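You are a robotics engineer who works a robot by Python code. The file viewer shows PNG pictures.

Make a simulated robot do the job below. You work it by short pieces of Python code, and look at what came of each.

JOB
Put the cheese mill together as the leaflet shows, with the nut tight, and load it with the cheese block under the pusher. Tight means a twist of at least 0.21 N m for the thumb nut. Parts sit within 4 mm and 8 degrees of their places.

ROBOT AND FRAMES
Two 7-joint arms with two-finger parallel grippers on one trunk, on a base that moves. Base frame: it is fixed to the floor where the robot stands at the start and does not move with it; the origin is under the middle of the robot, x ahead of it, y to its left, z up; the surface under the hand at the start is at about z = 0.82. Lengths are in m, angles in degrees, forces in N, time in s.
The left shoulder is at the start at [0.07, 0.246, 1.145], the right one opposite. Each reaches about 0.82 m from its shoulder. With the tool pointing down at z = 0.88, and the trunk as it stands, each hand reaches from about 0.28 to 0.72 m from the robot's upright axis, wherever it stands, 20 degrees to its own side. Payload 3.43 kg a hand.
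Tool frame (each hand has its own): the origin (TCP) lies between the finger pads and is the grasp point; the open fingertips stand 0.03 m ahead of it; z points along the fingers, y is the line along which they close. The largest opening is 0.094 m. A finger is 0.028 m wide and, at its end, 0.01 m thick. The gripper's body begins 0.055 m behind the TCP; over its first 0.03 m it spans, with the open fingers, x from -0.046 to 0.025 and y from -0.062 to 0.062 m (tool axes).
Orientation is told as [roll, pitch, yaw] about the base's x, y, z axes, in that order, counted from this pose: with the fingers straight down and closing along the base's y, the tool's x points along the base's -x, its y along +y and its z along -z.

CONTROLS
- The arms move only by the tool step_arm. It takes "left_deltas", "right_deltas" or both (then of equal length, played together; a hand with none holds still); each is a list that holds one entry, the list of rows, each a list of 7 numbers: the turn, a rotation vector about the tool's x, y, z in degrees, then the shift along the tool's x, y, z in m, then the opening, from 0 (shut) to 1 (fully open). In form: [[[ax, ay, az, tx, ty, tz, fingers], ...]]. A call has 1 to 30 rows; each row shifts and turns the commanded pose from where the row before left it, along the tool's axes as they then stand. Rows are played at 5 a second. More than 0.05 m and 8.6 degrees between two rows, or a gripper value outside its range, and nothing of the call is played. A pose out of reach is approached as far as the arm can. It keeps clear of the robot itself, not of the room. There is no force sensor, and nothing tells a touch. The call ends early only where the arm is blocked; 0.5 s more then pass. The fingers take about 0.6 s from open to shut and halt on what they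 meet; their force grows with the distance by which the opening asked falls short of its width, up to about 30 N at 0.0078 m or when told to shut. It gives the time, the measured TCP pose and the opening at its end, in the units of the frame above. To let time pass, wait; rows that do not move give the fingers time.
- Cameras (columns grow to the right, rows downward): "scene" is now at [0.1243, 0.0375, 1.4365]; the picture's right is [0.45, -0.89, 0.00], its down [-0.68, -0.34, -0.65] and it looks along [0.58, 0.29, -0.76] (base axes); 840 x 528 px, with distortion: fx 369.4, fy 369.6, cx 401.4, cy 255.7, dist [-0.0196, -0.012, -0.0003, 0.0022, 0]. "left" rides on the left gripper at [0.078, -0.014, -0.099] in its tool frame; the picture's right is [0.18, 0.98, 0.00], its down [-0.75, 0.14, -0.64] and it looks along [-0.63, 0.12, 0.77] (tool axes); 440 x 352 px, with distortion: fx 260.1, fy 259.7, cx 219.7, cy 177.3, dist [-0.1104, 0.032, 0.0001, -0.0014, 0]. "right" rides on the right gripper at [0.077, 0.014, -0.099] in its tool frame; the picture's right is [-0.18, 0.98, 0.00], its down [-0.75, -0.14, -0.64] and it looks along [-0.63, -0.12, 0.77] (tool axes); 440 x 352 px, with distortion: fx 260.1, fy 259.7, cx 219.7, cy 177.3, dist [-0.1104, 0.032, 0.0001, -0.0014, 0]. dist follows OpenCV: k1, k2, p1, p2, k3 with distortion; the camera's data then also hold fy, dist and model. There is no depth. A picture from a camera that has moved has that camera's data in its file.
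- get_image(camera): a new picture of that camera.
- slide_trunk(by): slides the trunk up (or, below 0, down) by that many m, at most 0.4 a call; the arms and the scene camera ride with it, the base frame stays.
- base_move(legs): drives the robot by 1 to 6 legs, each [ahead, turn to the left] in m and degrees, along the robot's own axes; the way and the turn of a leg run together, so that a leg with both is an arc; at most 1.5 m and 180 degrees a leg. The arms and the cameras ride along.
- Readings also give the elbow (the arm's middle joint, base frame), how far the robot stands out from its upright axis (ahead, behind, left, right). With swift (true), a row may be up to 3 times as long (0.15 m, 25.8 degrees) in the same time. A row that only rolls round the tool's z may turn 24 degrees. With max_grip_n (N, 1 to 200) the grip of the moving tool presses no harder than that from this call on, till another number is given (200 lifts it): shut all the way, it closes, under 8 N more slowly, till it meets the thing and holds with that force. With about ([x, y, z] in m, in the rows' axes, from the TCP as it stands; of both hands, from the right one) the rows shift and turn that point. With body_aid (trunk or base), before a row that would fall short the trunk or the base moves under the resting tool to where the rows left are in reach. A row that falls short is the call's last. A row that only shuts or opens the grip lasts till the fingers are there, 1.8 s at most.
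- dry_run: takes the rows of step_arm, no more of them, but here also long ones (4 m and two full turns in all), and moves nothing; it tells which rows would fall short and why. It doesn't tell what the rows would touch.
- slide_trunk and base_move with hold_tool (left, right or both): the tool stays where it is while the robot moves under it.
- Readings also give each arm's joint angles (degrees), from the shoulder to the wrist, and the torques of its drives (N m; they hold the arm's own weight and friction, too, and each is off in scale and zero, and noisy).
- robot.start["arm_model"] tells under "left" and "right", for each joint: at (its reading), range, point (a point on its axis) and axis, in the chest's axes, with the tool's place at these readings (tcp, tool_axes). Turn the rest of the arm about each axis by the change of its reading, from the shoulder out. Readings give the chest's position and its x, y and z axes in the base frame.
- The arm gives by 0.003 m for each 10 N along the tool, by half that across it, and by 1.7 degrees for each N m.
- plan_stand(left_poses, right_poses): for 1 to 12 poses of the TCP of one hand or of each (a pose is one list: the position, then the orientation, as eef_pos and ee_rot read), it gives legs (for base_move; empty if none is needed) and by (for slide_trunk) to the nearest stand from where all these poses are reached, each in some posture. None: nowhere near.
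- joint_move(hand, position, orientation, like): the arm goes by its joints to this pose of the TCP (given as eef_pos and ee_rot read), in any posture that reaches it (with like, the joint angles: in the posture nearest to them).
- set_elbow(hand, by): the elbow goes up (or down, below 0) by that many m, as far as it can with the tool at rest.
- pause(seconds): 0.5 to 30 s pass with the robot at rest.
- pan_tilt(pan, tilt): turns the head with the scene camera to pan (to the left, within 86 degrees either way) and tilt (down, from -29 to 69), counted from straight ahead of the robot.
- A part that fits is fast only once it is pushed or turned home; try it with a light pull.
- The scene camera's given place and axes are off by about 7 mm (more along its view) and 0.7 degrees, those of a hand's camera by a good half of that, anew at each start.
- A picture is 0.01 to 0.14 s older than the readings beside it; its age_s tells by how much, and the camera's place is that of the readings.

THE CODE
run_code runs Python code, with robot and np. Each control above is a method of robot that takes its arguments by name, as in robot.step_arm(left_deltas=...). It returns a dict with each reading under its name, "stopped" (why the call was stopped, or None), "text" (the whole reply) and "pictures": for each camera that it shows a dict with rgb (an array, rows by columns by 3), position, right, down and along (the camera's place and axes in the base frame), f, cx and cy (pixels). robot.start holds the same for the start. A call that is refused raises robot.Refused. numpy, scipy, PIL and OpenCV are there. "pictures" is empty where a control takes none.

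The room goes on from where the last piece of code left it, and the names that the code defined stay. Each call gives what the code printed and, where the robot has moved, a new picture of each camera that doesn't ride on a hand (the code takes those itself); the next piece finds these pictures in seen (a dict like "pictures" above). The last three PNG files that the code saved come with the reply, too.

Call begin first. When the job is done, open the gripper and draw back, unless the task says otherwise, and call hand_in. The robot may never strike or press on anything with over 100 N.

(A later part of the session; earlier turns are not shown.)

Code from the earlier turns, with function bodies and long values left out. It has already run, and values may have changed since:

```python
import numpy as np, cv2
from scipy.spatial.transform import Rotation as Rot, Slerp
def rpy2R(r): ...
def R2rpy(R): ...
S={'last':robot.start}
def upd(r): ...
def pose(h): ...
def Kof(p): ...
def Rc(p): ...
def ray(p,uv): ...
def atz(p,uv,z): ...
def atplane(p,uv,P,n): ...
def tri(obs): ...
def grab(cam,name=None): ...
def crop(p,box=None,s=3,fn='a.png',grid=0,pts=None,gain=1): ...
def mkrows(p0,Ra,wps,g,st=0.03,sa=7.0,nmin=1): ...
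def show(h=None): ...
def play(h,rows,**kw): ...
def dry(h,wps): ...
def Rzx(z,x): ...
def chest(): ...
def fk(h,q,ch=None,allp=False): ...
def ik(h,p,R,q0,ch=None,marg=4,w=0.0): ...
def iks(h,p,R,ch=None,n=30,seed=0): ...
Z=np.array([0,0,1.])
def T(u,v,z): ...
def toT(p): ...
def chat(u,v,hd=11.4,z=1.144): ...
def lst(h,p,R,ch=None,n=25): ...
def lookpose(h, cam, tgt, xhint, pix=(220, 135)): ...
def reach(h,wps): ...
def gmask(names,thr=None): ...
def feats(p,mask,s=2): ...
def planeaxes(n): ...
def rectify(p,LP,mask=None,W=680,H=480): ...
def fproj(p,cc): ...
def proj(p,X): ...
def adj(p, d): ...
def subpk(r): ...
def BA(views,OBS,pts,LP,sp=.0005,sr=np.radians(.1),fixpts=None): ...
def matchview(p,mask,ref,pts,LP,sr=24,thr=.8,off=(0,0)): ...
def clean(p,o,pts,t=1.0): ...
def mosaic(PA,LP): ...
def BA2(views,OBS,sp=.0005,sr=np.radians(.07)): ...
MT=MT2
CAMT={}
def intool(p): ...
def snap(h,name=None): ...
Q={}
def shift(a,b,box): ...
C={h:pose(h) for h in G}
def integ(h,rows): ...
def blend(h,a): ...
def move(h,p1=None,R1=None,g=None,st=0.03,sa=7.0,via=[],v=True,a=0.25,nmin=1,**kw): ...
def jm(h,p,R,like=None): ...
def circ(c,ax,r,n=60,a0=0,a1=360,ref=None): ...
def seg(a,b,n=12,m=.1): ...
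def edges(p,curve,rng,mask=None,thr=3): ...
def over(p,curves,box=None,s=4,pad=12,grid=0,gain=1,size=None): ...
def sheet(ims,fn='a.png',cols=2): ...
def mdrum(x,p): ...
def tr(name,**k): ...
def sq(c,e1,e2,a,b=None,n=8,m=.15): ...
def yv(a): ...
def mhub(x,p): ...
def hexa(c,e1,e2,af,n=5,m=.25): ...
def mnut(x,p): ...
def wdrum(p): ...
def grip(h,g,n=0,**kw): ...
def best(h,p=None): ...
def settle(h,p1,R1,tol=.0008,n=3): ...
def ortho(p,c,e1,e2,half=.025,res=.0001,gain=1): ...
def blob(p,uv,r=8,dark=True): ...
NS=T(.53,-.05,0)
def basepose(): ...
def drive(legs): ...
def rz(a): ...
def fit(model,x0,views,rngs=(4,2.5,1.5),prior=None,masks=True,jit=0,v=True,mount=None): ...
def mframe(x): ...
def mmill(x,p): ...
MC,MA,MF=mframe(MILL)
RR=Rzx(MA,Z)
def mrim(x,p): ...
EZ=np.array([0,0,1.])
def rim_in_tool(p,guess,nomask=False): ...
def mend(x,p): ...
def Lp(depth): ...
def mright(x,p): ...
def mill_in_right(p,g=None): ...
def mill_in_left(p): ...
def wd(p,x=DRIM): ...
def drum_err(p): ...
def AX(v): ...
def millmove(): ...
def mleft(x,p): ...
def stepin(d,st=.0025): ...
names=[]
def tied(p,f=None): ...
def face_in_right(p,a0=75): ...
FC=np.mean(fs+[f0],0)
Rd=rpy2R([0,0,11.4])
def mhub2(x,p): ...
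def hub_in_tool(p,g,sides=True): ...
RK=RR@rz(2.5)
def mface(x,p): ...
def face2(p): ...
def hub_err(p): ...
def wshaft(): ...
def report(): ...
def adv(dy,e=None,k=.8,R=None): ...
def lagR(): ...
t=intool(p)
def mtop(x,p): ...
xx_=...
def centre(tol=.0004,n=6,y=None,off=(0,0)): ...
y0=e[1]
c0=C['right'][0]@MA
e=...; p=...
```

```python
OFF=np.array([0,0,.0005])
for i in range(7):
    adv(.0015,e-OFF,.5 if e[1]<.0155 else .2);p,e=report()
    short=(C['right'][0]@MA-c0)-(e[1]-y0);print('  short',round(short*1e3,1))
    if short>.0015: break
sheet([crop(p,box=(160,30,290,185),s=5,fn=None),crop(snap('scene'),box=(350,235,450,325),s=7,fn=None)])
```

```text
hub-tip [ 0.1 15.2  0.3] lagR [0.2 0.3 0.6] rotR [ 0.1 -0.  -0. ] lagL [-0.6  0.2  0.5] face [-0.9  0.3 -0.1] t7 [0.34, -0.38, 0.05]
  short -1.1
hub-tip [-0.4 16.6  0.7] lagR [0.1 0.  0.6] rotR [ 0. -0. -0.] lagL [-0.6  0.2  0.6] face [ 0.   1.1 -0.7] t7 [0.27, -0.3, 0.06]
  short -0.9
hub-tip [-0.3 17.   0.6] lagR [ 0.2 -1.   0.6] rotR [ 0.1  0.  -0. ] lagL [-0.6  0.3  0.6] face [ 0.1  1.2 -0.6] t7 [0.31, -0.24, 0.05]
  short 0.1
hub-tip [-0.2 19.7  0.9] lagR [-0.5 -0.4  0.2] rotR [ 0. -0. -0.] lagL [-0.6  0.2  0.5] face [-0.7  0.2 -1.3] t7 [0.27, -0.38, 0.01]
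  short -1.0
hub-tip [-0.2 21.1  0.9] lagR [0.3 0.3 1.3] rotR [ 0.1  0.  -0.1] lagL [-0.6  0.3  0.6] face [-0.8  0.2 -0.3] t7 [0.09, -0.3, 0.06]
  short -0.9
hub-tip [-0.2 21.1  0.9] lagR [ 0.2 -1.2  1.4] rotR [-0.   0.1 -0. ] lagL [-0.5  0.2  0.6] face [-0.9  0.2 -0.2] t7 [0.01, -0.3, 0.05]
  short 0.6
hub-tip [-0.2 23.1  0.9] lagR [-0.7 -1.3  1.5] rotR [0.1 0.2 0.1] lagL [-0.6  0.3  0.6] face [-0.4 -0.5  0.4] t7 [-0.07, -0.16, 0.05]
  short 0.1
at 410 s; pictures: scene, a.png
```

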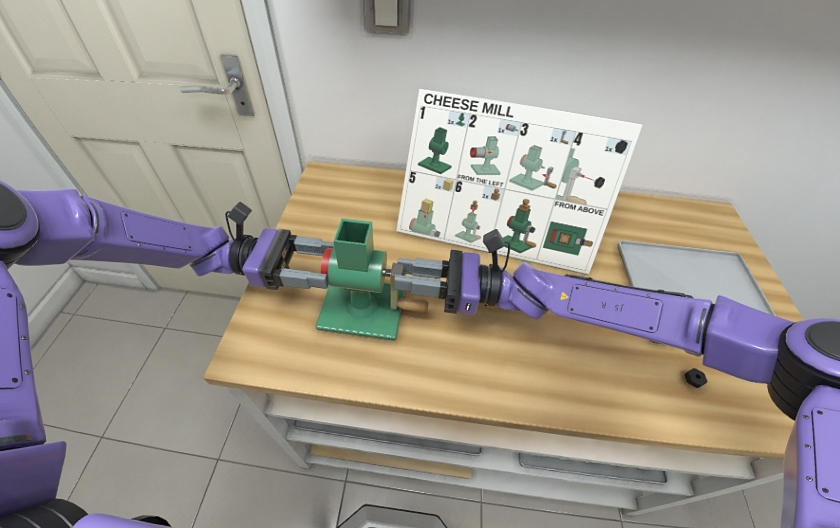

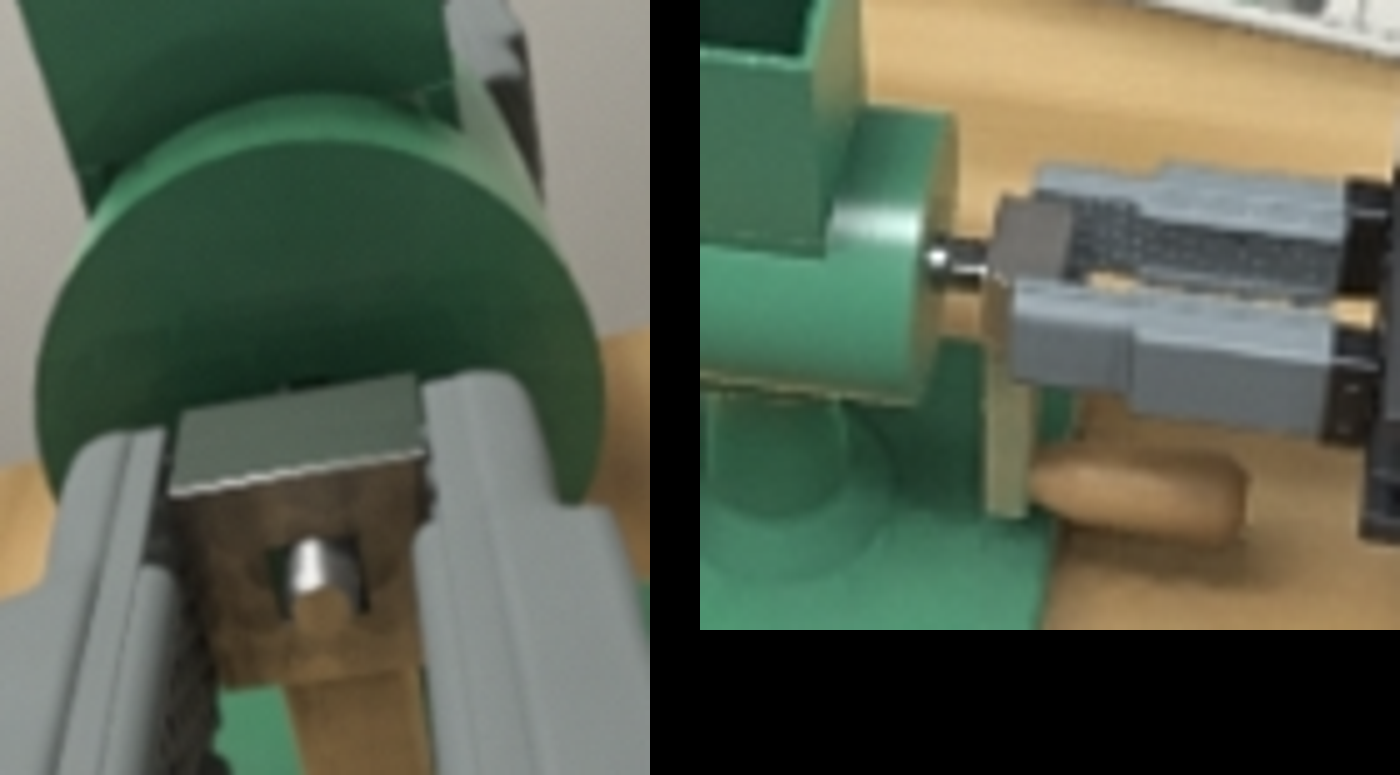

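```python
move('right',C['right'][0]+.0012*Z,RK,a=0,v=False)
for i in range(10):
    adv(.0015);p,e=report()
    short=(C['right'][0]@MA-c0)-(e[1]-y0);print('  short',round(short*1e3,1))
    if short>.002: break
sheet([crop(p,box=(160,30,290,185),s=5,fn=None),crop(snap('scene'),box=(350,235,450,325),s=7,fn=None)])
```

```text
hub-tip [-0.3 23.2  0.9] lagR [-0.8 -2.3  0.1] rotR [-0.1 -0.   0. ] lagL [-0.4  0.1  0.5] face [-0.2  0.2 -0.3] t7 [0.1, -0.58, 0.09]
  short 1.5
hub-tip [-0.3 27.1  1.5] lagR [ 0.1 -0.6  0.5] rotR [-0. -0.  0.] lagL [-0.6  0.1  0.5] face [-0.4 -0.2 -0.6] t7 [0.24, -0.46, 0.13]
  short -1.0
hub-tip [-0.1 28.8  1. ] lagR [-0.5  0.3  0.9] rotR [ 0.2 -0.  -0. ] lagL [-0.7  0.2  0.5] face [-1.   0.4 -0. ] t7 [0.35, -0.36, 0.05]
  short -1.1
hub-tip [ 0.2 30.1  0.9] lagR [0.8 0.  0.7] rotR [-0.   0.1  0. ] lagL [-0.7  0.2  0.6] face [-0.4  0.3  0.4] t7 [0.12, -0.19, 0.05]
  short -0.9
hub-tip [ 0.2 30.8  0.8] lagR [ 0.8 -0.8  0.3] rotR [0.1 0.3 0. ] lagL [-0.4  0.1  0.3] face [0.4 0.7 0.5] t7 [-0.07, 0.09, -0.01]
  short -0.1
hub-tip [ 0.2 32.5  0.9] lagR [ 0.3 -0.9  0.3] rotR [0.  0.1 0.1] lagL [-0.4  0.1  0.3] face [-0.2  0.3 -1. ] t7 [-0.03, -0.15, 0.06]
  short -0.3
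hub-tip [ 0.2 32.5  0.8] lagR [ 0.3 -2.3  0.3] rotR [ 0. -0.  0.] lagL [-0.4  0.2  0.3] face [-0.3  0.4 -1.1] t7 [0.17, -0.09, 0.15]
  short 1.2
hub-tip [ 0.3 32.5  0.9] lagR [ 0.7 -4.5  0.9] rotR [ 0.1 -0.  -0. ] lagL [-0.4  0.1  0.3] face [ 0.4 -1.   0.1] t7 [0.3, -0.1, 0.06]
  short 2.6
at 414 s; pictures: scene, a.png
```

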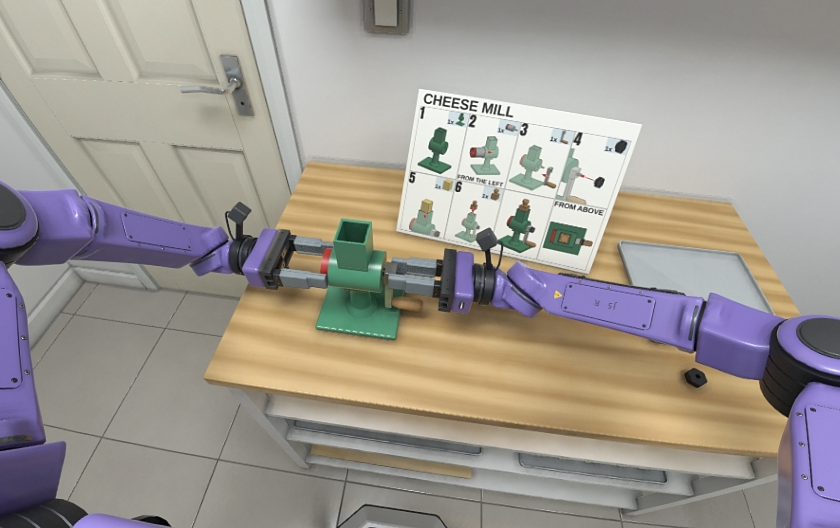

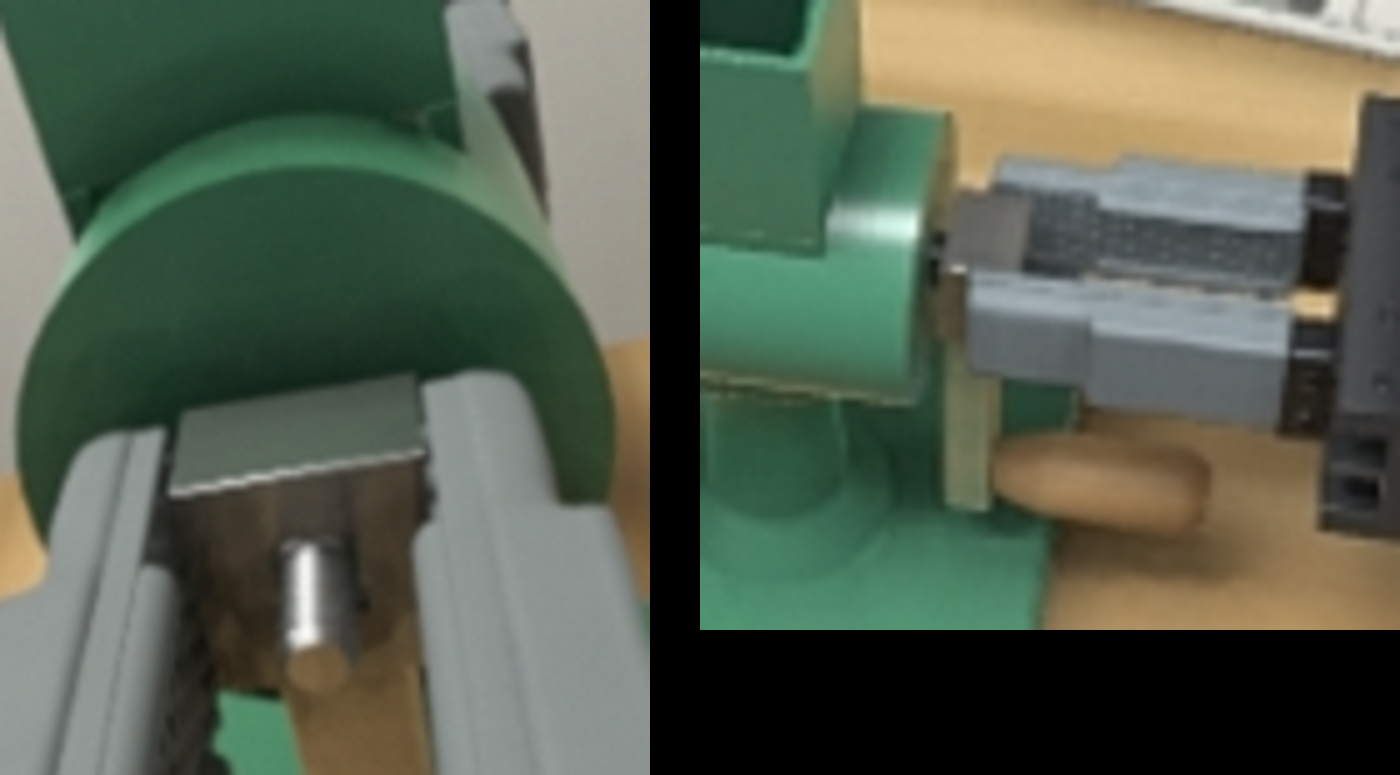

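```python
Q['seat']=p
adv(-.003);p,e=report()
grip('right',.5)
names2=[]
for i,(d,a) in enumerate([(.062,2.5),(.062,60),(.062,100),(.062,0),(.062,-60),(.062,-100),(.062,0)]):
    w=[(FC-d*MA,RR@rz(a))]
    if reach('right',w): move('right',*w[0],st=.008,sa=8);snap('right','u%d'%i);names2.append('u%d'%i)
sheet([crop(Q[k],box=(178,85,268,175),s=5,fn=None,grid=10,gain=1.2) for k in names2[:6]],cols=3)
```

```text
hub-tip [ 0.2 32.7  0.9] lagR [ 0.6 -1.3  0.9] rotR [-0.1 -0.1 -0. ] lagL [-0.3  0.3  0.2] face [ 0.4 -1.   0.1] t7 [0.12, -0.55, 0.03]
right gap 0.0475 
right err [-1.1  1.8  1.5] [-0.1  0.1  0.1] gap 0.0475 q [ 85  39  65  94  43 -48  60] el [0.39 0.1  1.1 ] trunk 1.1372
right err [-0.5 -0.8  0.7] [ 0.1  0.1 -0.1] gap 0.0475 q [ 92  36  56  93  55 -52 113] el [0.4  0.11 1.13] trunk 1.1372
right err [0.3 0.2 0.6] [ 0.1  0.1 -0.1] gap 0.0475 q [ 95  34  51  93  62 -55 150] el [0.4  0.12 1.14] trunk 1.1372
right err [ 0.8 -0.7 -0.4] [ 0.1  0.1 -0. ] gap 0.0475 q [ 85  39  64  93  44 -49  58] el [0.39 0.1  1.1 ] trunk 1.1372
right err [-0.5 -0.3 -0.7] [ 0.1 -0.1 -0.1] gap 0.0475 q [ 77  41  76  94  30 -45   5] el [0.38 0.08 1.07] trunk 1.1347
right err [ 0.5 -2.6 -0.2] [ 0.1  0.1 -0.1] gap 0.0475 q [ 71  42  84  94  20 -44 -29] el [0.38 0.08 1.05] trunk 1.1347
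right err [-0.4  0.5 -1.1] [-0.2 -0.2 -0. ] gap 0.0475 q [ 86  38  63  93  45 -49  57] el [0.39 0.1  1.11] trunk 1.1347
at 430 s; pictures: scene, a.png
```

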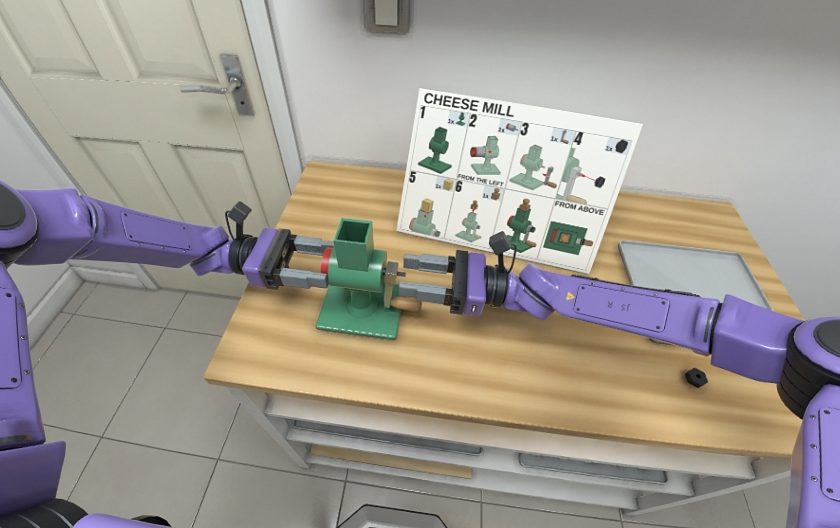

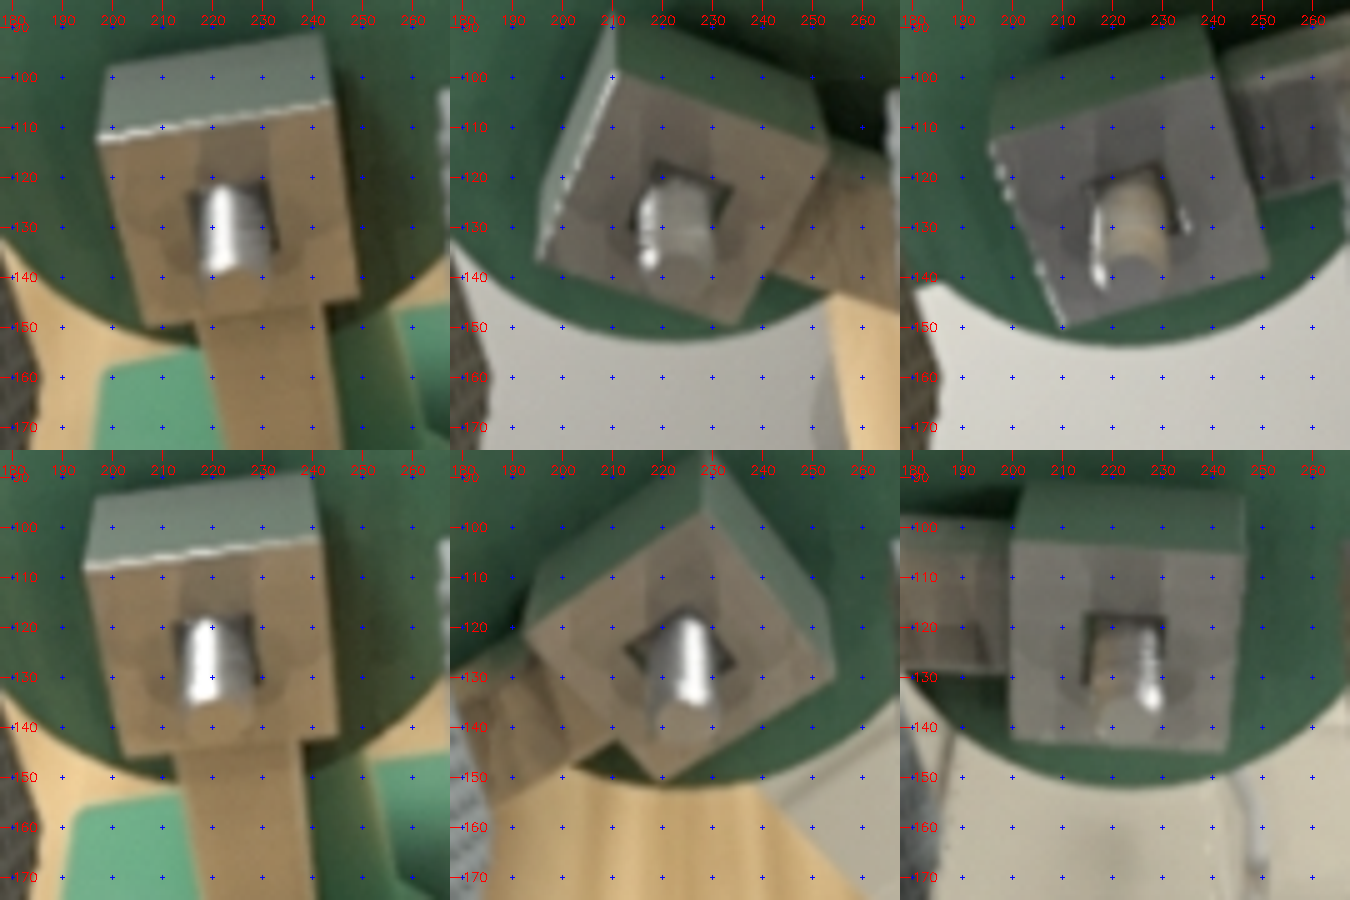

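```python
def face3(p):
    m=lambda x,p:[circ(x,MA,.035,60,-180,180,ref=p['position']-x)]
    return fit(m,FC,[p],rngs=(3,2,1.5),v=False,prior=np.array([.003]*3),masks=False)
fs=[face3(Q[k]) for k in names2];print([AX(f-FC) for f in fs]);print([AX(face2(Q[k])-f) for k,f in zip(names2,fs)])
QT2={k:tied(Q[k],f) for k,f in zip(names2,fs)}
tips2=dict(u0=(225.5,142.5),u1=(222.8,140.5),u2=(224.3,140.8),u3=(221.5,139.8),u4=(224,139.5),u5=(222.8,140.5))
TIP2,e_=tri([(QT2[k],v) for k,v in tips2.items()]);print('tip',AX(TIP2-FC),e_)
def mh(x,p):
    R=RR@rz(np.degrees(x[3]));return sq(x[:3],R[:,0],R[:,1],x[4],n=10)
HF=fit(mh,np.r_[FC-.023*MA,.04,.026],list(QT2.values()),rngs=(3,2,1.5),masks=False);print(AX(HF[:3]-FC),np.degrees(HF[3]),HF[4])
sheet([over(q,mh(HF,q)+[circ(TIP2,MA,.003,12)],size=76,s=6,gain=1.2) for q in list(QT2.values())[:6]],cols=3)
```

```text
[array([ 0.8,  0.7, -0.3]), array([-0.6,  0. , -0.2]), array([-1.5,  0.4,  1.4]), array([-0.3, -0.2, -0.3]), array([ 1.6, -0.3, -0.2]), array([1.9, 0.9, 0.4]), array([-0.8, -0.5, -0.6])]
[array([-0. , -0.2,  0. ]), array([ 0. , -0.2,  0.1]), array([ 0.1, -0.4, -0.1]), array([ 0. , -0.3,  0. ]), array([ 0. , -0.4,  0.1]), array([-0.1, -0.6,  0. ]), array([-0. , -0.1,  0. ])]
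tip [  0.2 -38.3  -0.8] [[-0.6, 0.8], [0.4, -0.4], [-0.8, -0.3], [-0.5, -0.3], [0.3, 0.9], [0.1, -0.7]]
n 263 med 0.2 x [0.4888 0.5853 0.943  0.0534 0.0263] sd [0.     0.0001 0.     0.0029 0.    ]
[ -0.  -22.3  -0.9] 3.0571952903426745 0.02625924574121943
at 430 s; pictures: a.png
```

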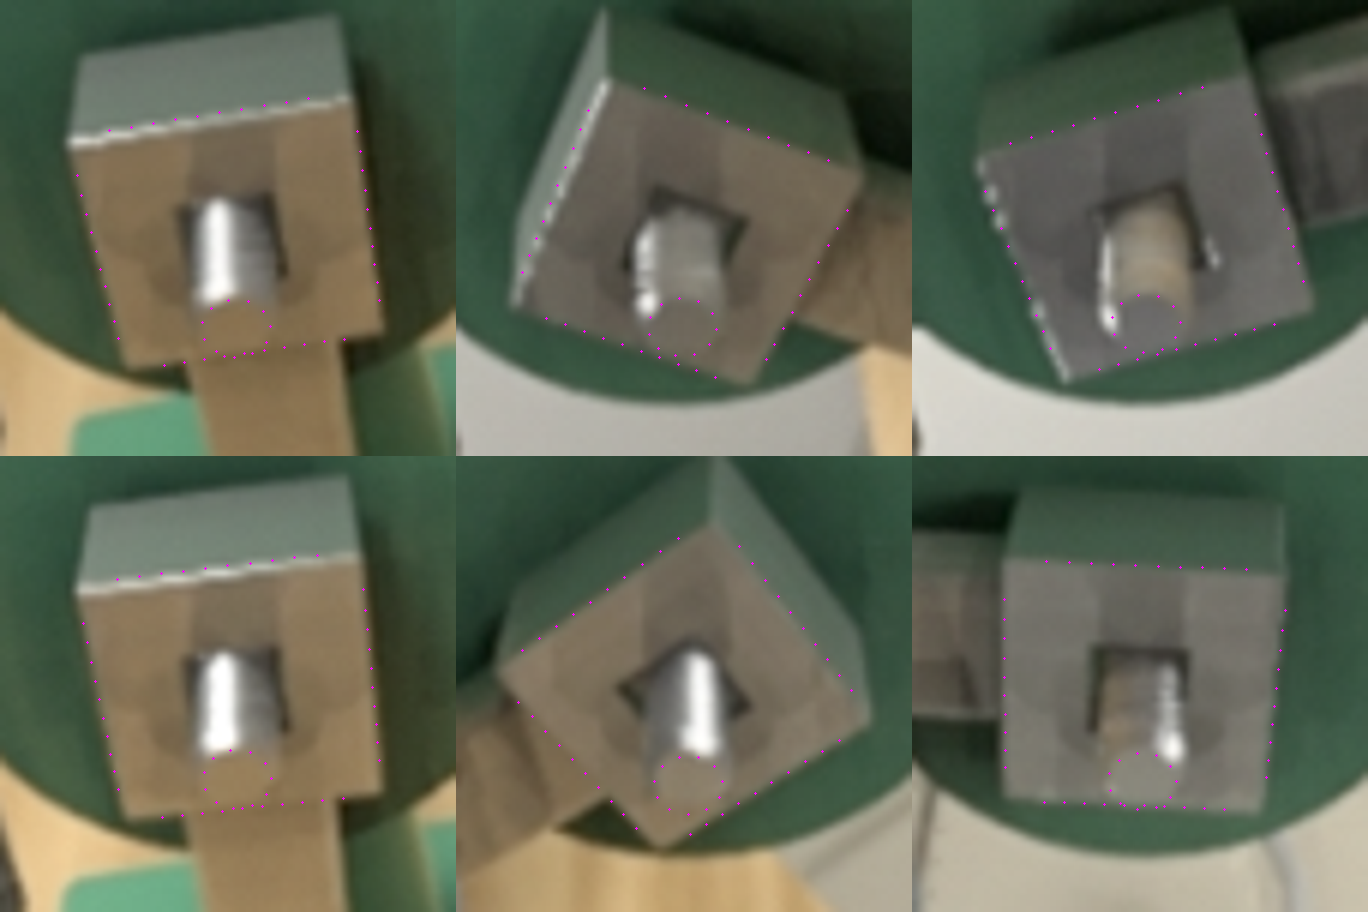

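```python
TIP=FC-.038*MA-.0008*Z+.0001*MF
mid=Slerp([0,1],Rot.from_matrix([Rd,RR]))(.5).as_matrix()
w=[(FC-.16*MA,RR),(T(.55,.18,1.02),mid),(NS+[0,0,.99],Rd),(NS+[0,0,.885],Rd)]
if reach('right',w): move('right',*w[-2],via=w[:-2],st=.025,sa=7);move('right',*w[-1],st=.02)
nn=[]
for i,a in enumerate((0,-60,-110,0,60,120,0)):
    w=[(NS+[0,0,.885],rpy2R([0,0,11.4+a]))]
    if reach('right',w): move('right',*w[0],sa=8);snap('right','v%d'%i);nn.append('v%d'%i)
sheet([crop(Q[k],box=(183,80,263,160),s=4,fn=None,grid=10,gain=1.6) for k in nn],cols=4)
```

```text
right err [-1.1 -1.1  2.9] [-0.1  0.1  0.1] gap 0.0475 q [ 143   88   42  104  -48 -116   54] el [ 0.22 -0.07  1.15] trunk 1.1398
right err [ 0.1  1.9 -2. ] [-0.2  0.2  0.1] gap 0.0475 q [133  85  34 103 -62 -92  43] el [ 0.23 -0.07  1.15] trunk 1.1398
right err [0.7 0.7 0.3] [-0.2  0.1  0.1] gap 0.0475 q [133  85  34 103 -62 -92  43] el [ 0.22 -0.07  1.15] trunk 1.1398
right err [0.6 0.4 0.4] [0.1 0.1 0.1] gap 0.0475 q [136  85  31 103 -62 -92 103] el [ 0.23 -0.07  1.15] trunk 1.1398
right err [1.2 1.2 0.7] [ 0.1  0.2 -0.4] gap 0.0475 q [139  84  28 103 -62 -91 153] el [ 0.23 -0.07  1.16] trunk 1.1398
right err [ 0.6 -0.2  0.8] [ 0.1  0.  -0.1] gap 0.0475 q [137  85  30 103 -62 -91  43] el [ 0.23 -0.07  1.15] trunk 1.1398
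right err [-0.5  1.3  0. ] [ 0.2 -0.2 -0.2] gap 0.0475 q [136  86  31 103 -62 -92 -17] el [ 0.23 -0.07  1.15] trunk 1.1398
right err [1.4 0.7 1.2] [-0.1  0.1 -0.1] gap 0.0475 q [135  85  32 103 -62 -92 -77] el [ 0.23 -0.07  1.15] trunk 1.1398
right err [1.3 0.8 1.6] [-0.1  0.2 -0.1] gap 0.0475 q [142  84  25 103 -61 -92  43] el [ 0.23 -0.06  1.15] trunk 1.1378
at 452 s; pictures: scene, a.png
```

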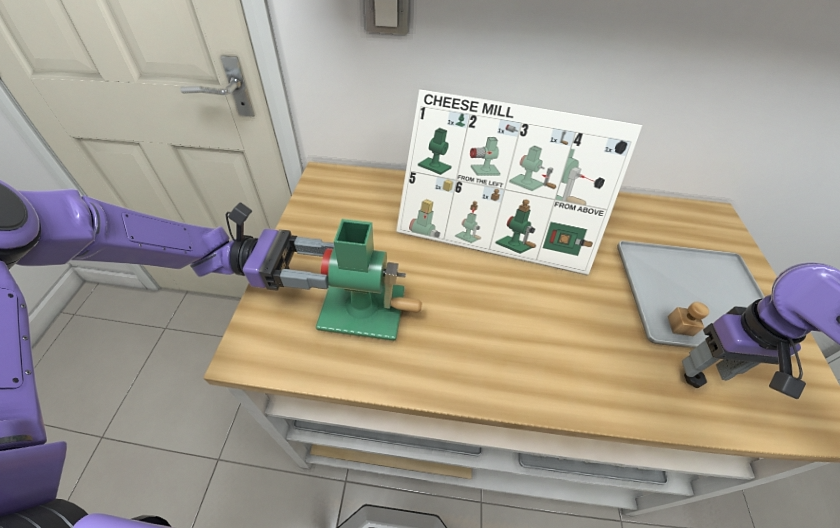

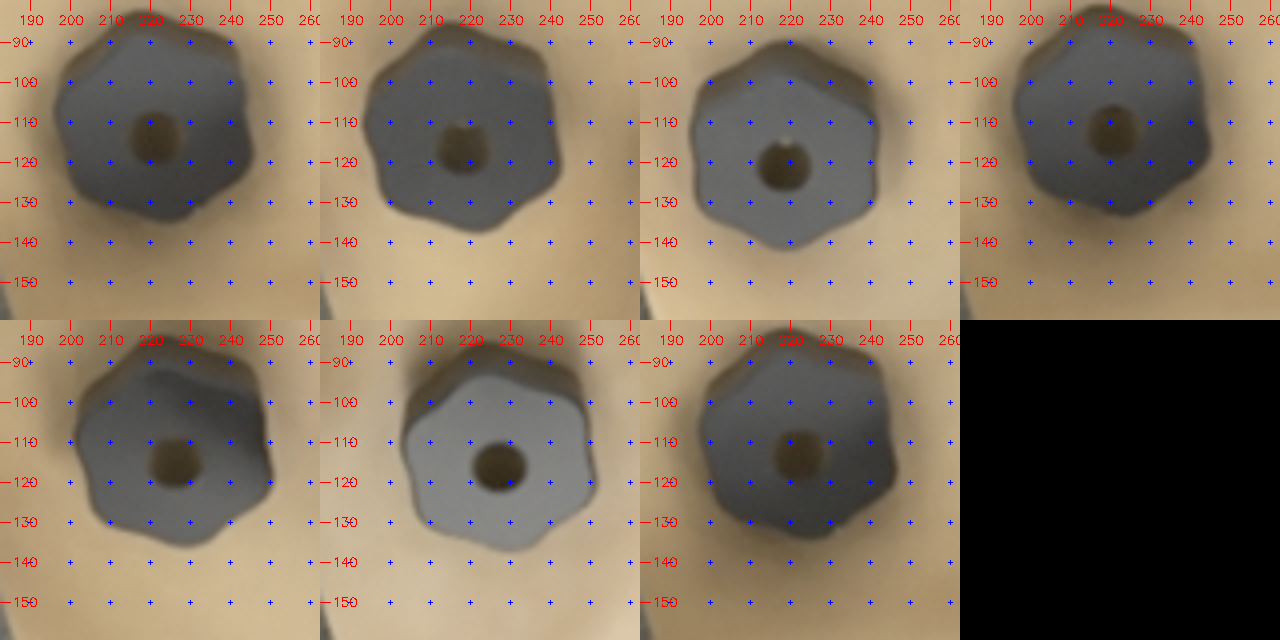

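```python
def avgcam(p):
    q=dict(p);q['position']=p['position']+(p['tool_read'][0]-p['tool'][0])/2;return q
def hole_px(p,uv):
    c=atz(p,uv,.837);x=fit(lambda x,p:[circ([x[0],x[1],.837],Z,x[2],24)],np.r_[c[:2],.0042],[p],rngs=(2.5,1.5),masks=False,v=False,prior=np.array([.002,.002,.0002]))
    return proj(p,[x[0],x[1],.837])[0],x[2]
g=dict(v0=(221.2,113.8),v1=(218.2,116.5),v2=(218.5,121),v3=(220.7,112.2),v4=(226.3,115.2),v5=(227.2,116.3),v6=(222.2,113.3))
hp={k:hole_px(Q[k],g[k]) for k in nn};print(hp)
for f in (lambda p:p,avgcam):
    NX,e_=tri([(f(Q[k]),hp[k][0]) for k in nn]);print(NX.round(4),e_)
e1,e2=yv(np.radians(11.4))
sheet([ortho(Q[k],atz(Q[k],hp[k][0],NX[2]),-e2,-e1,half=.02,gain=1.6) for k in('v0','v2','v5')],cols=3)
```

```text
{'v0': (array([221.36921109, 114.16458484]), np.float64(0.004093756663449008)), 'v1': (array([218.30013539, 117.27817083]), np.float64(0.003987531639978004)), 'v2': (array([218.61950693, 121.46893433]), np.float64(0.0041025458610388504)), 'v3': (array([220.80529823, 112.4776606 ]), np.float64(0.004044006249634799)), 'v4': (array([226.34332422, 115.55426121]), np.float64(0.003973308000838582)), 'v5': (array([227.44636422, 116.50848827]), np.float64(0.004127394298545641)), 'v6': (array([222.04161921, 113.4590773 ]), np.float64(0.003958799935764281))}
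[0.528  0.0561 0.8375] [[1.1, 0.1], [-0.8, -0.9], [-0.9, -0.4], [0.5, 1.4], [-0.6, -2.1], [0.5, 0.3], [-0.7, 1.6]]
[0.5277 0.0557 0.8375] [[0.6, -0.1], [-0.3, -0.6], [-0.3, -0.3], [1.1, 1.3], [-1.6, -1.5], [0.8, 1.1], [-0.8, 0.1]]
at 452 s; pictures: a.png
```

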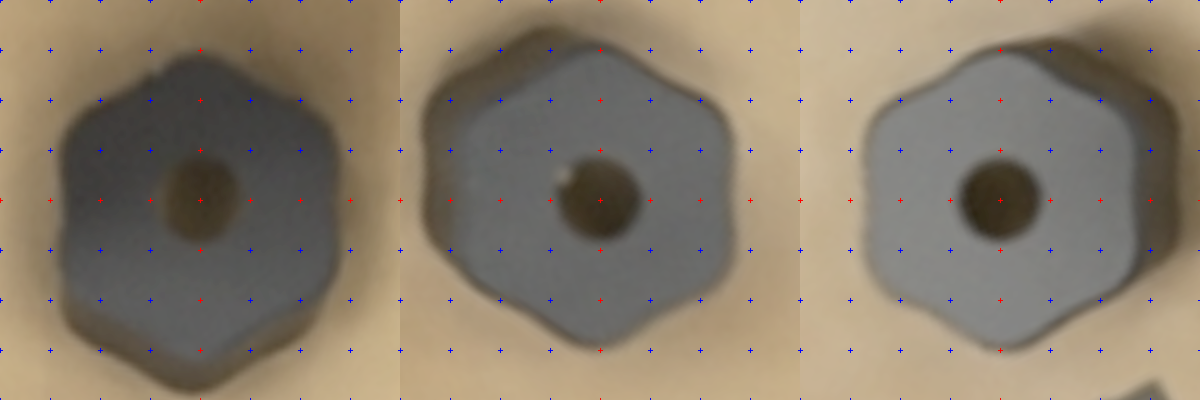

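```python
def nut_in_tool(p,zt,g=(0,0)):
    t=intool(p);m=lambda x,p:[circ([x[0],x[1],zt],EZ,x[2],24)]
    x=fit(m,np.r_[g,.0041],[t],rngs=(4,2.5,1.5),masks=False,v=False,prior=np.array([.003,.003,.0002]));return np.r_[x[:2],zt],over(t,m(x,t),size=80,s=7,gain=1.6)
move('right',np.r_[NX[:2],.857],Rd,st=.008)
for i in range(6):
    p=snap('right');b=best('right',p);zt=b[0][2]-NX[2];g=(b[1].T@(NX-b[0]))[:2]
    x,im=nut_in_tool(p,zt,g);print(x.round(4),'z',b[0][2].round(4),'cmd',C['right'][0][2].round(4))
    if abs(x[0])<.0004 and abs(x[1])<.0006 and abs(zt-.0195)<.001: break
    move('right',C['right'][0]+Rd@(.7*(x-[0,0,.0195])),Rd,a=0,v=False)
sheet([im])
```

```text
right err [ 0.1 -0.8  0.1] [-0.1  0.2  0. ] gap 0.0475 q [137  82  24 102 -65 -83  39] el [ 0.23 -0.06  1.16] trunk 1.1449
[0.0002 0.0009 0.0195] z 0.857 cmd 0.857
[0.0001 0.001  0.0193] z 0.8568 cmd 0.857
[ 0.0002 -0.0008  0.0196] z 0.857 cmd 0.8571
[ 0.0002 -0.001   0.0195] z 0.857 cmd 0.8571
[ 0.0004 -0.0006  0.0196] z 0.857 cmd 0.857
at 455 s; pictures: scene, a.png
```

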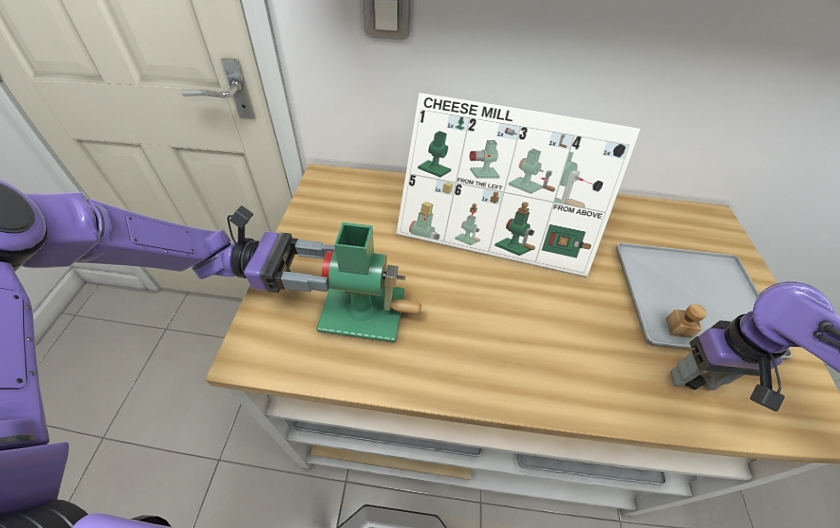

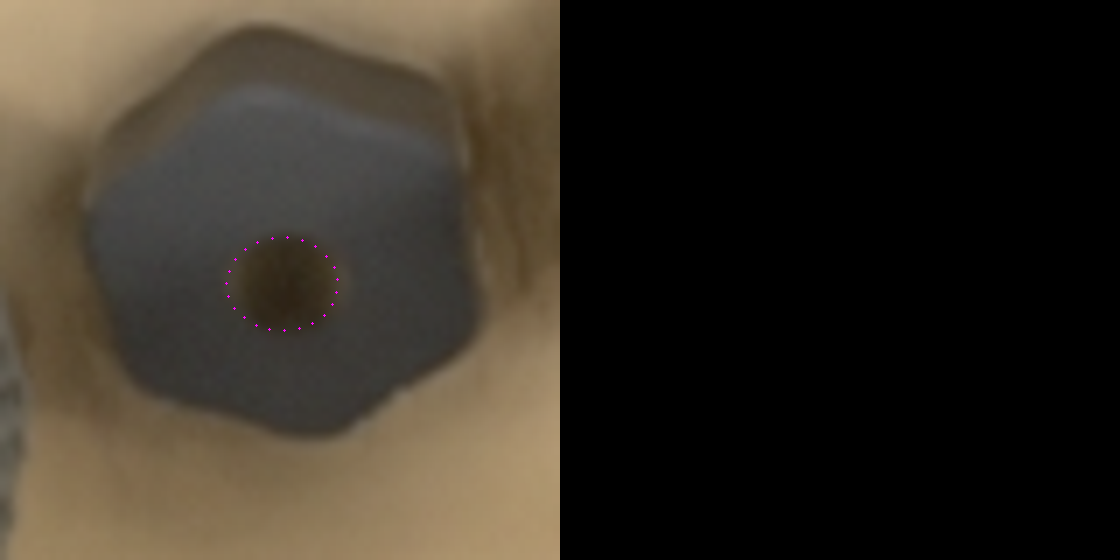

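```python
grip('right',0,max_grip_n=20);p=snap('right','nh0');x,im0=nut_in_tool(p,.0195,x[:2]);print(x.round(4))
move('right',C['right'][0]+[0,0,.03],Rd,st=.01);p=snap('right','nh1');x1,im1=nut_in_tool(p,.0195,x[:2]);print(x1.round(4))
RN=lambda a: RR@rz(a)
w=[(NS+[0,0,.99],Rd),(T(.55,.18,1.02),Slerp([0,1],Rot.from_matrix([Rd,RN(-90)]))(.5).as_matrix()),(T(.585,.32,.98),RN(-90)),(TIP-(.0365+.03)*MA,RN(-90))]
if reach('right',w): move('right',*w[-2],via=w[:-2],st=.025,sa=7);move('right',*w[-1],st=.015)
p=snap('right','nh2');x2,im2=nut_in_tool(p,.0195,x[:2]);print(x2.round(4))
sheet([im0,im1,crop(p,box=(150,20,300,200),s=4,fn=None,gain=1.3),crop(snap('scene'),box=(350,235,470,325),s=6,fn=None)])
```

```text
right gap 0.0272 
[-0.0001  0.      0.0195]
right err [-1.3  0.9 -0.2] [0.2 0.  0. ] gap 0.0271 q [142  86  24 103 -62 -91  42] el [ 0.22 -0.07  1.16] trunk 1.1449
[-0.0001  0.0002  0.0195]
right err [ 1.  -3.6  1.9] [ 0.  -0.1 -0.1] gap 0.0271 q [ 91  57  62  99  36 -61 -19] el [0.35 0.01 1.14] trunk 1.1454
right err [-1.2  0.9  1.3] [ 0.1  0.  -0.1] gap 0.0271 q [ 84  44  65  94  40 -53 -28] el [0.38 0.07 1.11] trunk 1.1454
[ 0.     -0.      0.0195]
at 464 s; pictures: scene, a.png
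```

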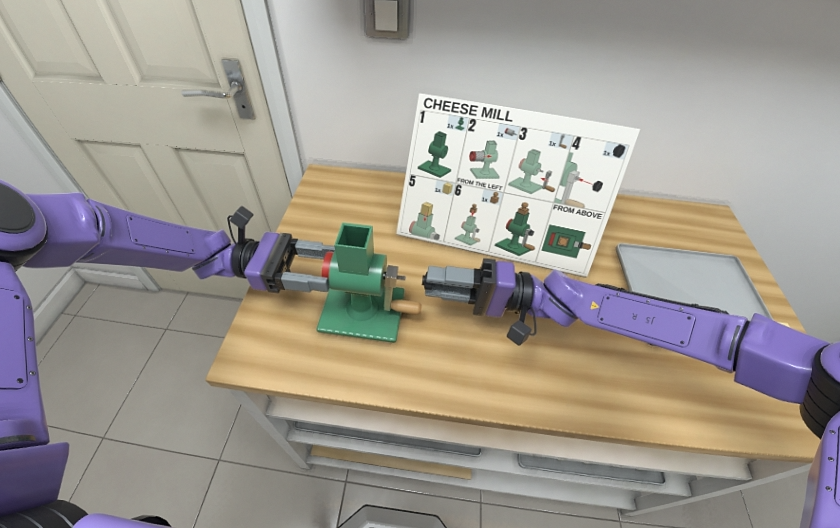

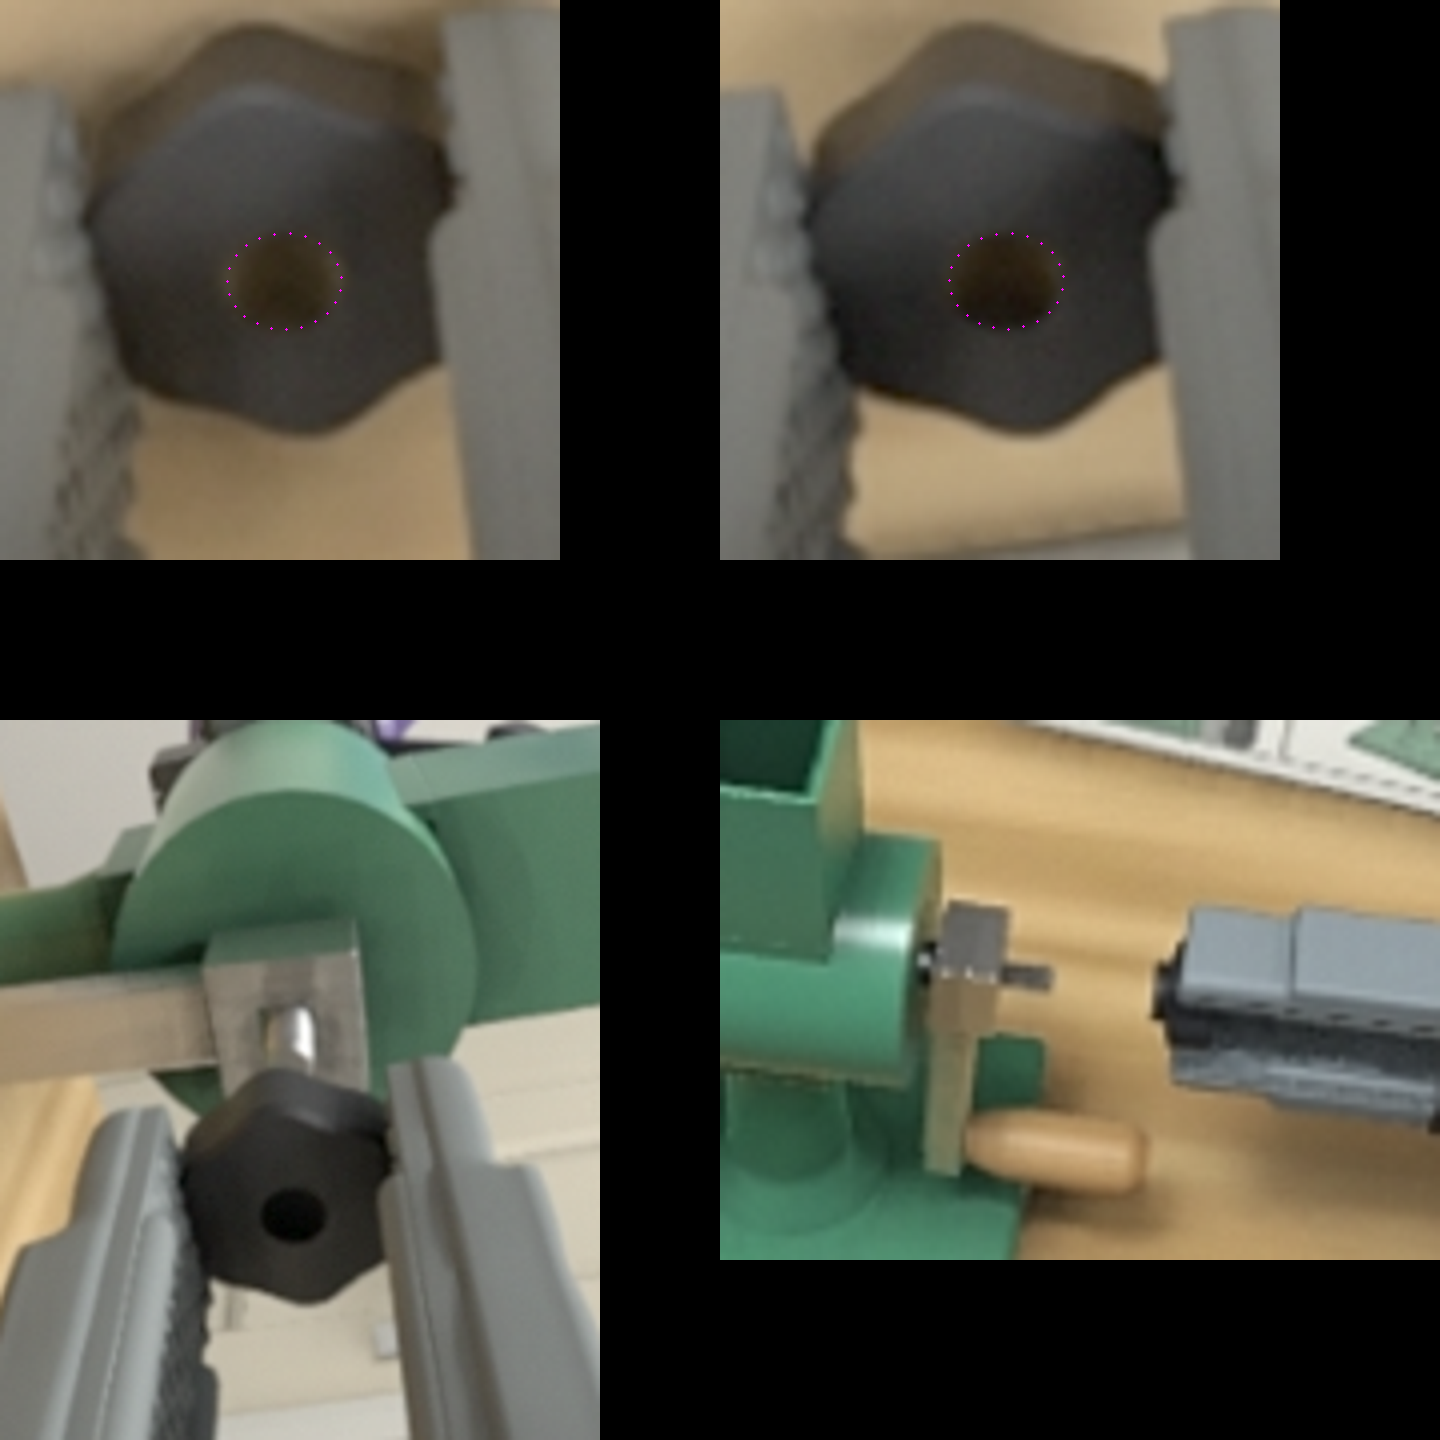

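```python
def tq(n=4):
    a=[]
    for i in range(n):
        r=upd(robot.pause(seconds=.5));a.append([r['right_joint torques'][6],r['left_joint torques'][6]])
    return np.mean(a,0),np.std(a,0)
NT=np.array([0,0,.0195]);NH=.017
def mfaceA(x,p):
    d=p['position']-x;o=[]
    for a in range(-105,106,15):
        c=circ(x,MA,.035,5,a-6,a+6,ref=d);m=c[2]-x
        if m[2]<-.031: continue   # behind the crank arm
        o.append(c)
    return o
def face2(p):
    return fit(mfaceA,FC,[p],rngs=(3,2,1.5),v=False,prior=np.array([.002]*3),masks=False)
BASE=[]
for a in (-135,-105,-75,-45,-15,15,45,75,105):
    move('right',TIP-(.0365+.02)*MA,RN(a),sa=8,v=False,a=0);t,s=tq(3);p=snap('right');f=face2(p);b=best('right',p)
    BASE.append((a,t[0],t[1]));print(a,t.round(3),s.round(3),'q7',S['last']['right_joint angles'][6],'face',AX(f-FC),'lag',AX(b[0]-C['right'][0]),'roll',np.degrees(Rot.from_matrix(C['right'][1].T@b[1]).as_rotvec()).round(1))
for a in (45,-15,-75,-135):
    move('right',TIP-(.0365+.02)*MA,RN(a),sa=8,v=False,a=0);t,s=tq(3);print(a,t.round(3),s.round(3),S['last']['right_elbow'])
```

```text
-135 [0.133 0.09 ] [0.034 0.008] q7 -68.8 face [2.5 0.6 1.5] lag [-1.2 -0.2 -0.2] roll [-0.4  0.   0.3]
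-105 [0.133 0.1  ] [0.026 0.008] q7 -42.8 face [ 2.  -0.2  0.2] lag [-0.3  0.6 -0.9] roll [-0.1  0.1 -0.2]
-75 [0.1   0.087] [0.016 0.005] q7 -15.8 face [ 1.8 -1.   0.5] lag [-0.2  0.3 -0.5] roll [-0.2  0.2 -0. ]
-45 [0.127 0.09 ] [0.034 0.008] q7 11.2 face [ 0.5  0.3 -0.5] lag [-0.1  0.4 -0.1] roll [-0.  -0.1 -0.1]
-15 [0.083 0.1  ] [0.005 0.008] q7 39.6 face [0.3 0.6 0.8] lag [0.1 0.2 0.5] roll [ 0.1  0.1 -0.2]
15 [0.063 0.1  ] [0.033 0.016] q7 67.4 face [-0.5  0.5  0. ] lag [-1.1  0.1  0.8] roll [ 0.  -0.1 -0.2]
45 [0.093 0.09 ] [0.005 0.014] q7 96.1 face [-2.1 -0.5  0.1] lag [-0.9 -0.5  0.1] roll [ 0.2  0.1 -0.1]
75 [0.097 0.093] [0.031 0.005] q7 125.0 face [-0.9 -0.5  0.4] lag [-0.2  0.9  0.2] roll [-0.1 -0.1 -0.2]
105 [0.087 0.1  ] [0.039 0.008] q7 154.2 face [-1.   0.3  1.4] lag [-0.2  0.9  0.4] roll [ 0.2 -0.  -0.1]
45 [0.103 0.093] [0.031 0.009] [0.3985, 0.1028, 1.1513]
-15 [0.077 0.083] [0.033 0.012] [0.3931, 0.0944, 1.1381]
-75 [0.137 0.087] [0.024 0.017] [0.3843, 0.0798, 1.1103]
-135 [0.16 0.08] [0.008 0.016] [0.3748, 0.0734, 1.0851]
at 504 s; pictures: scene
```

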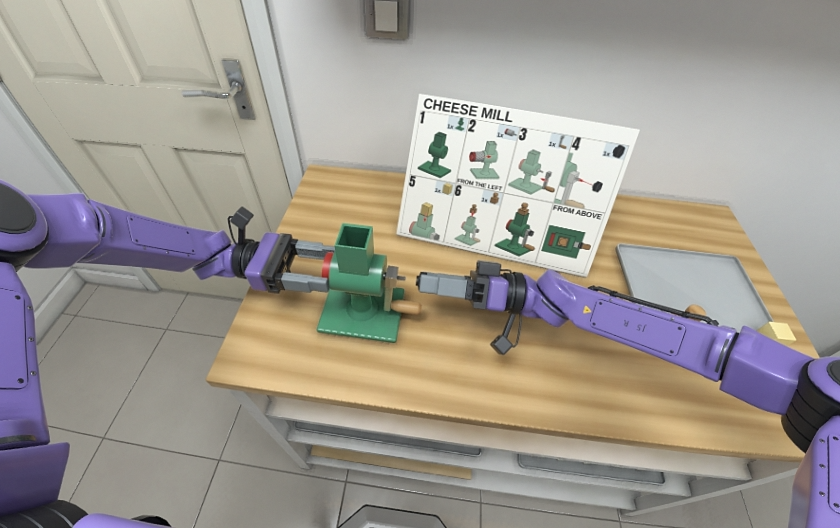

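```python
ex=[]
for i,a in enumerate((-135,-90,-45,0,50,100,50,-20,-80,-135)):
    move('right',TIP-(.0365+(.015 if i<6 else .06))*MA,RN(a),sa=8,v=False,a=0);snap('right','w%d'%i);ex.append('w%d'%i)
rowsA=[];rowsB=[]
for k in names+names2+ex:
    p=avgcam(Q[k]);f=(face3 if k[0]!='w' else face2)(p);tR=p['tool'][1]
    # f_meas = F - tR@delta   (delta: camera shift in tool axes)
    rowsA.append(np.c_[np.eye(3),-tR[:,:2]]);rowsB.append(f-FC)
A=np.vstack(rowsA);Bv=np.concatenate(rowsB);sol=np.linalg.lstsq(A,Bv,rcond=None)[0];rr=(Bv-A@sol).reshape(-1,3)
print('F',AX(sol[:3]),'camera shift x,y',(sol[3:]*1e3).round(2),'res sd',(rr.std(0)*1e3).round(2),'sd',(np.sqrt(np.diag(np.linalg.inv(A.T@A)))*rr.std()*1e3).round(2))
```

```text
F [-0.1  0.4  1. ] camera shift x,y [1.36 0.32] res sd [0.49 0.47 0.29] sd [0.1  0.09 0.1  0.1  0.1 ]
at 523 s; pictures: scene
```

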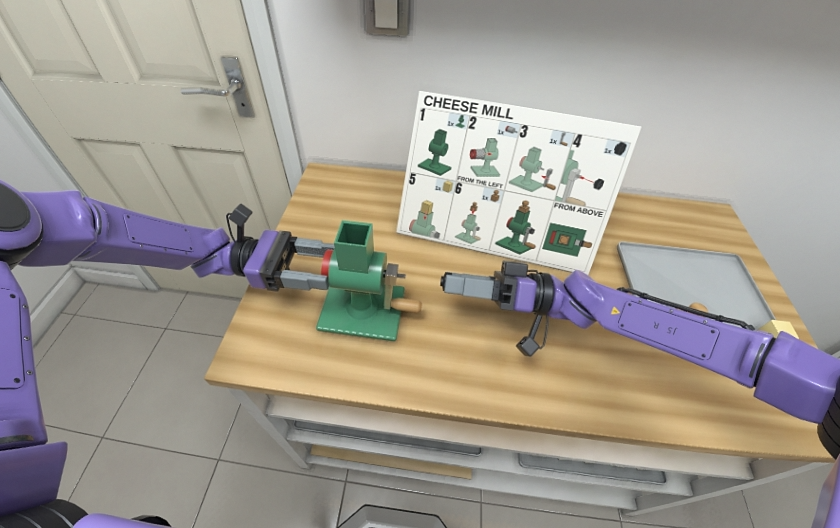

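```python
dM=np.r_[0,0,0,0.00005,0,-.00215]
MT['right']=MT['right']+dM;CAMT['right']=adj(CAMT['right'],dM);print(CAMT['right']['position'])
for k in Q:
    if Q[k].get('hand')=='right': Q[k]=adj(Q[k],dM)
fs=[(face3 if k[0]!='w' else face2)(avgcam(Q[k])) for k in names+names2+ex];FC=np.mean(fs,0);print('face',AX(FC-MC),(np.std(fs,0)*1e3).round(2))
QT2={k:tied(Q[k],face3(Q[k])) for k in names2}
TIP2,e_=tri([(QT2[k],v) for k,v in tips2.items()]);print('tip',AX(TIP2-FC))
NX,e_=tri([(avgcam(Q[k]),hp[k][0]) for k in nn]);print(NX.round(4),e_)
zt=.857-NX[2]
for k in('nh0','nh1','nh2'): print(nut_in_tool(Q[k],zt,(0,0))[0].round(4))
```

```text
[ 0.07242142  0.01293606 -0.09433871]
face [  0.5 -84.2   1.2] [0.49 0.47 0.29]
tip [  0.2 -38.3  -0.8]
[0.5276 0.0557 0.8364] [[0.5, -0.1], [-0.4, -0.7], [-0.4, -0.3], [1.0, 1.3], [-1.7, -1.5], [0.6, 1.2], [-0.8, 0.1]]
[-0.0005  0.0006  0.0206]
[-0.0005  0.      0.0206]
[-0.0003 -0.      0.0206]
at 523 s; pictures: none, as the robot has not moved
```

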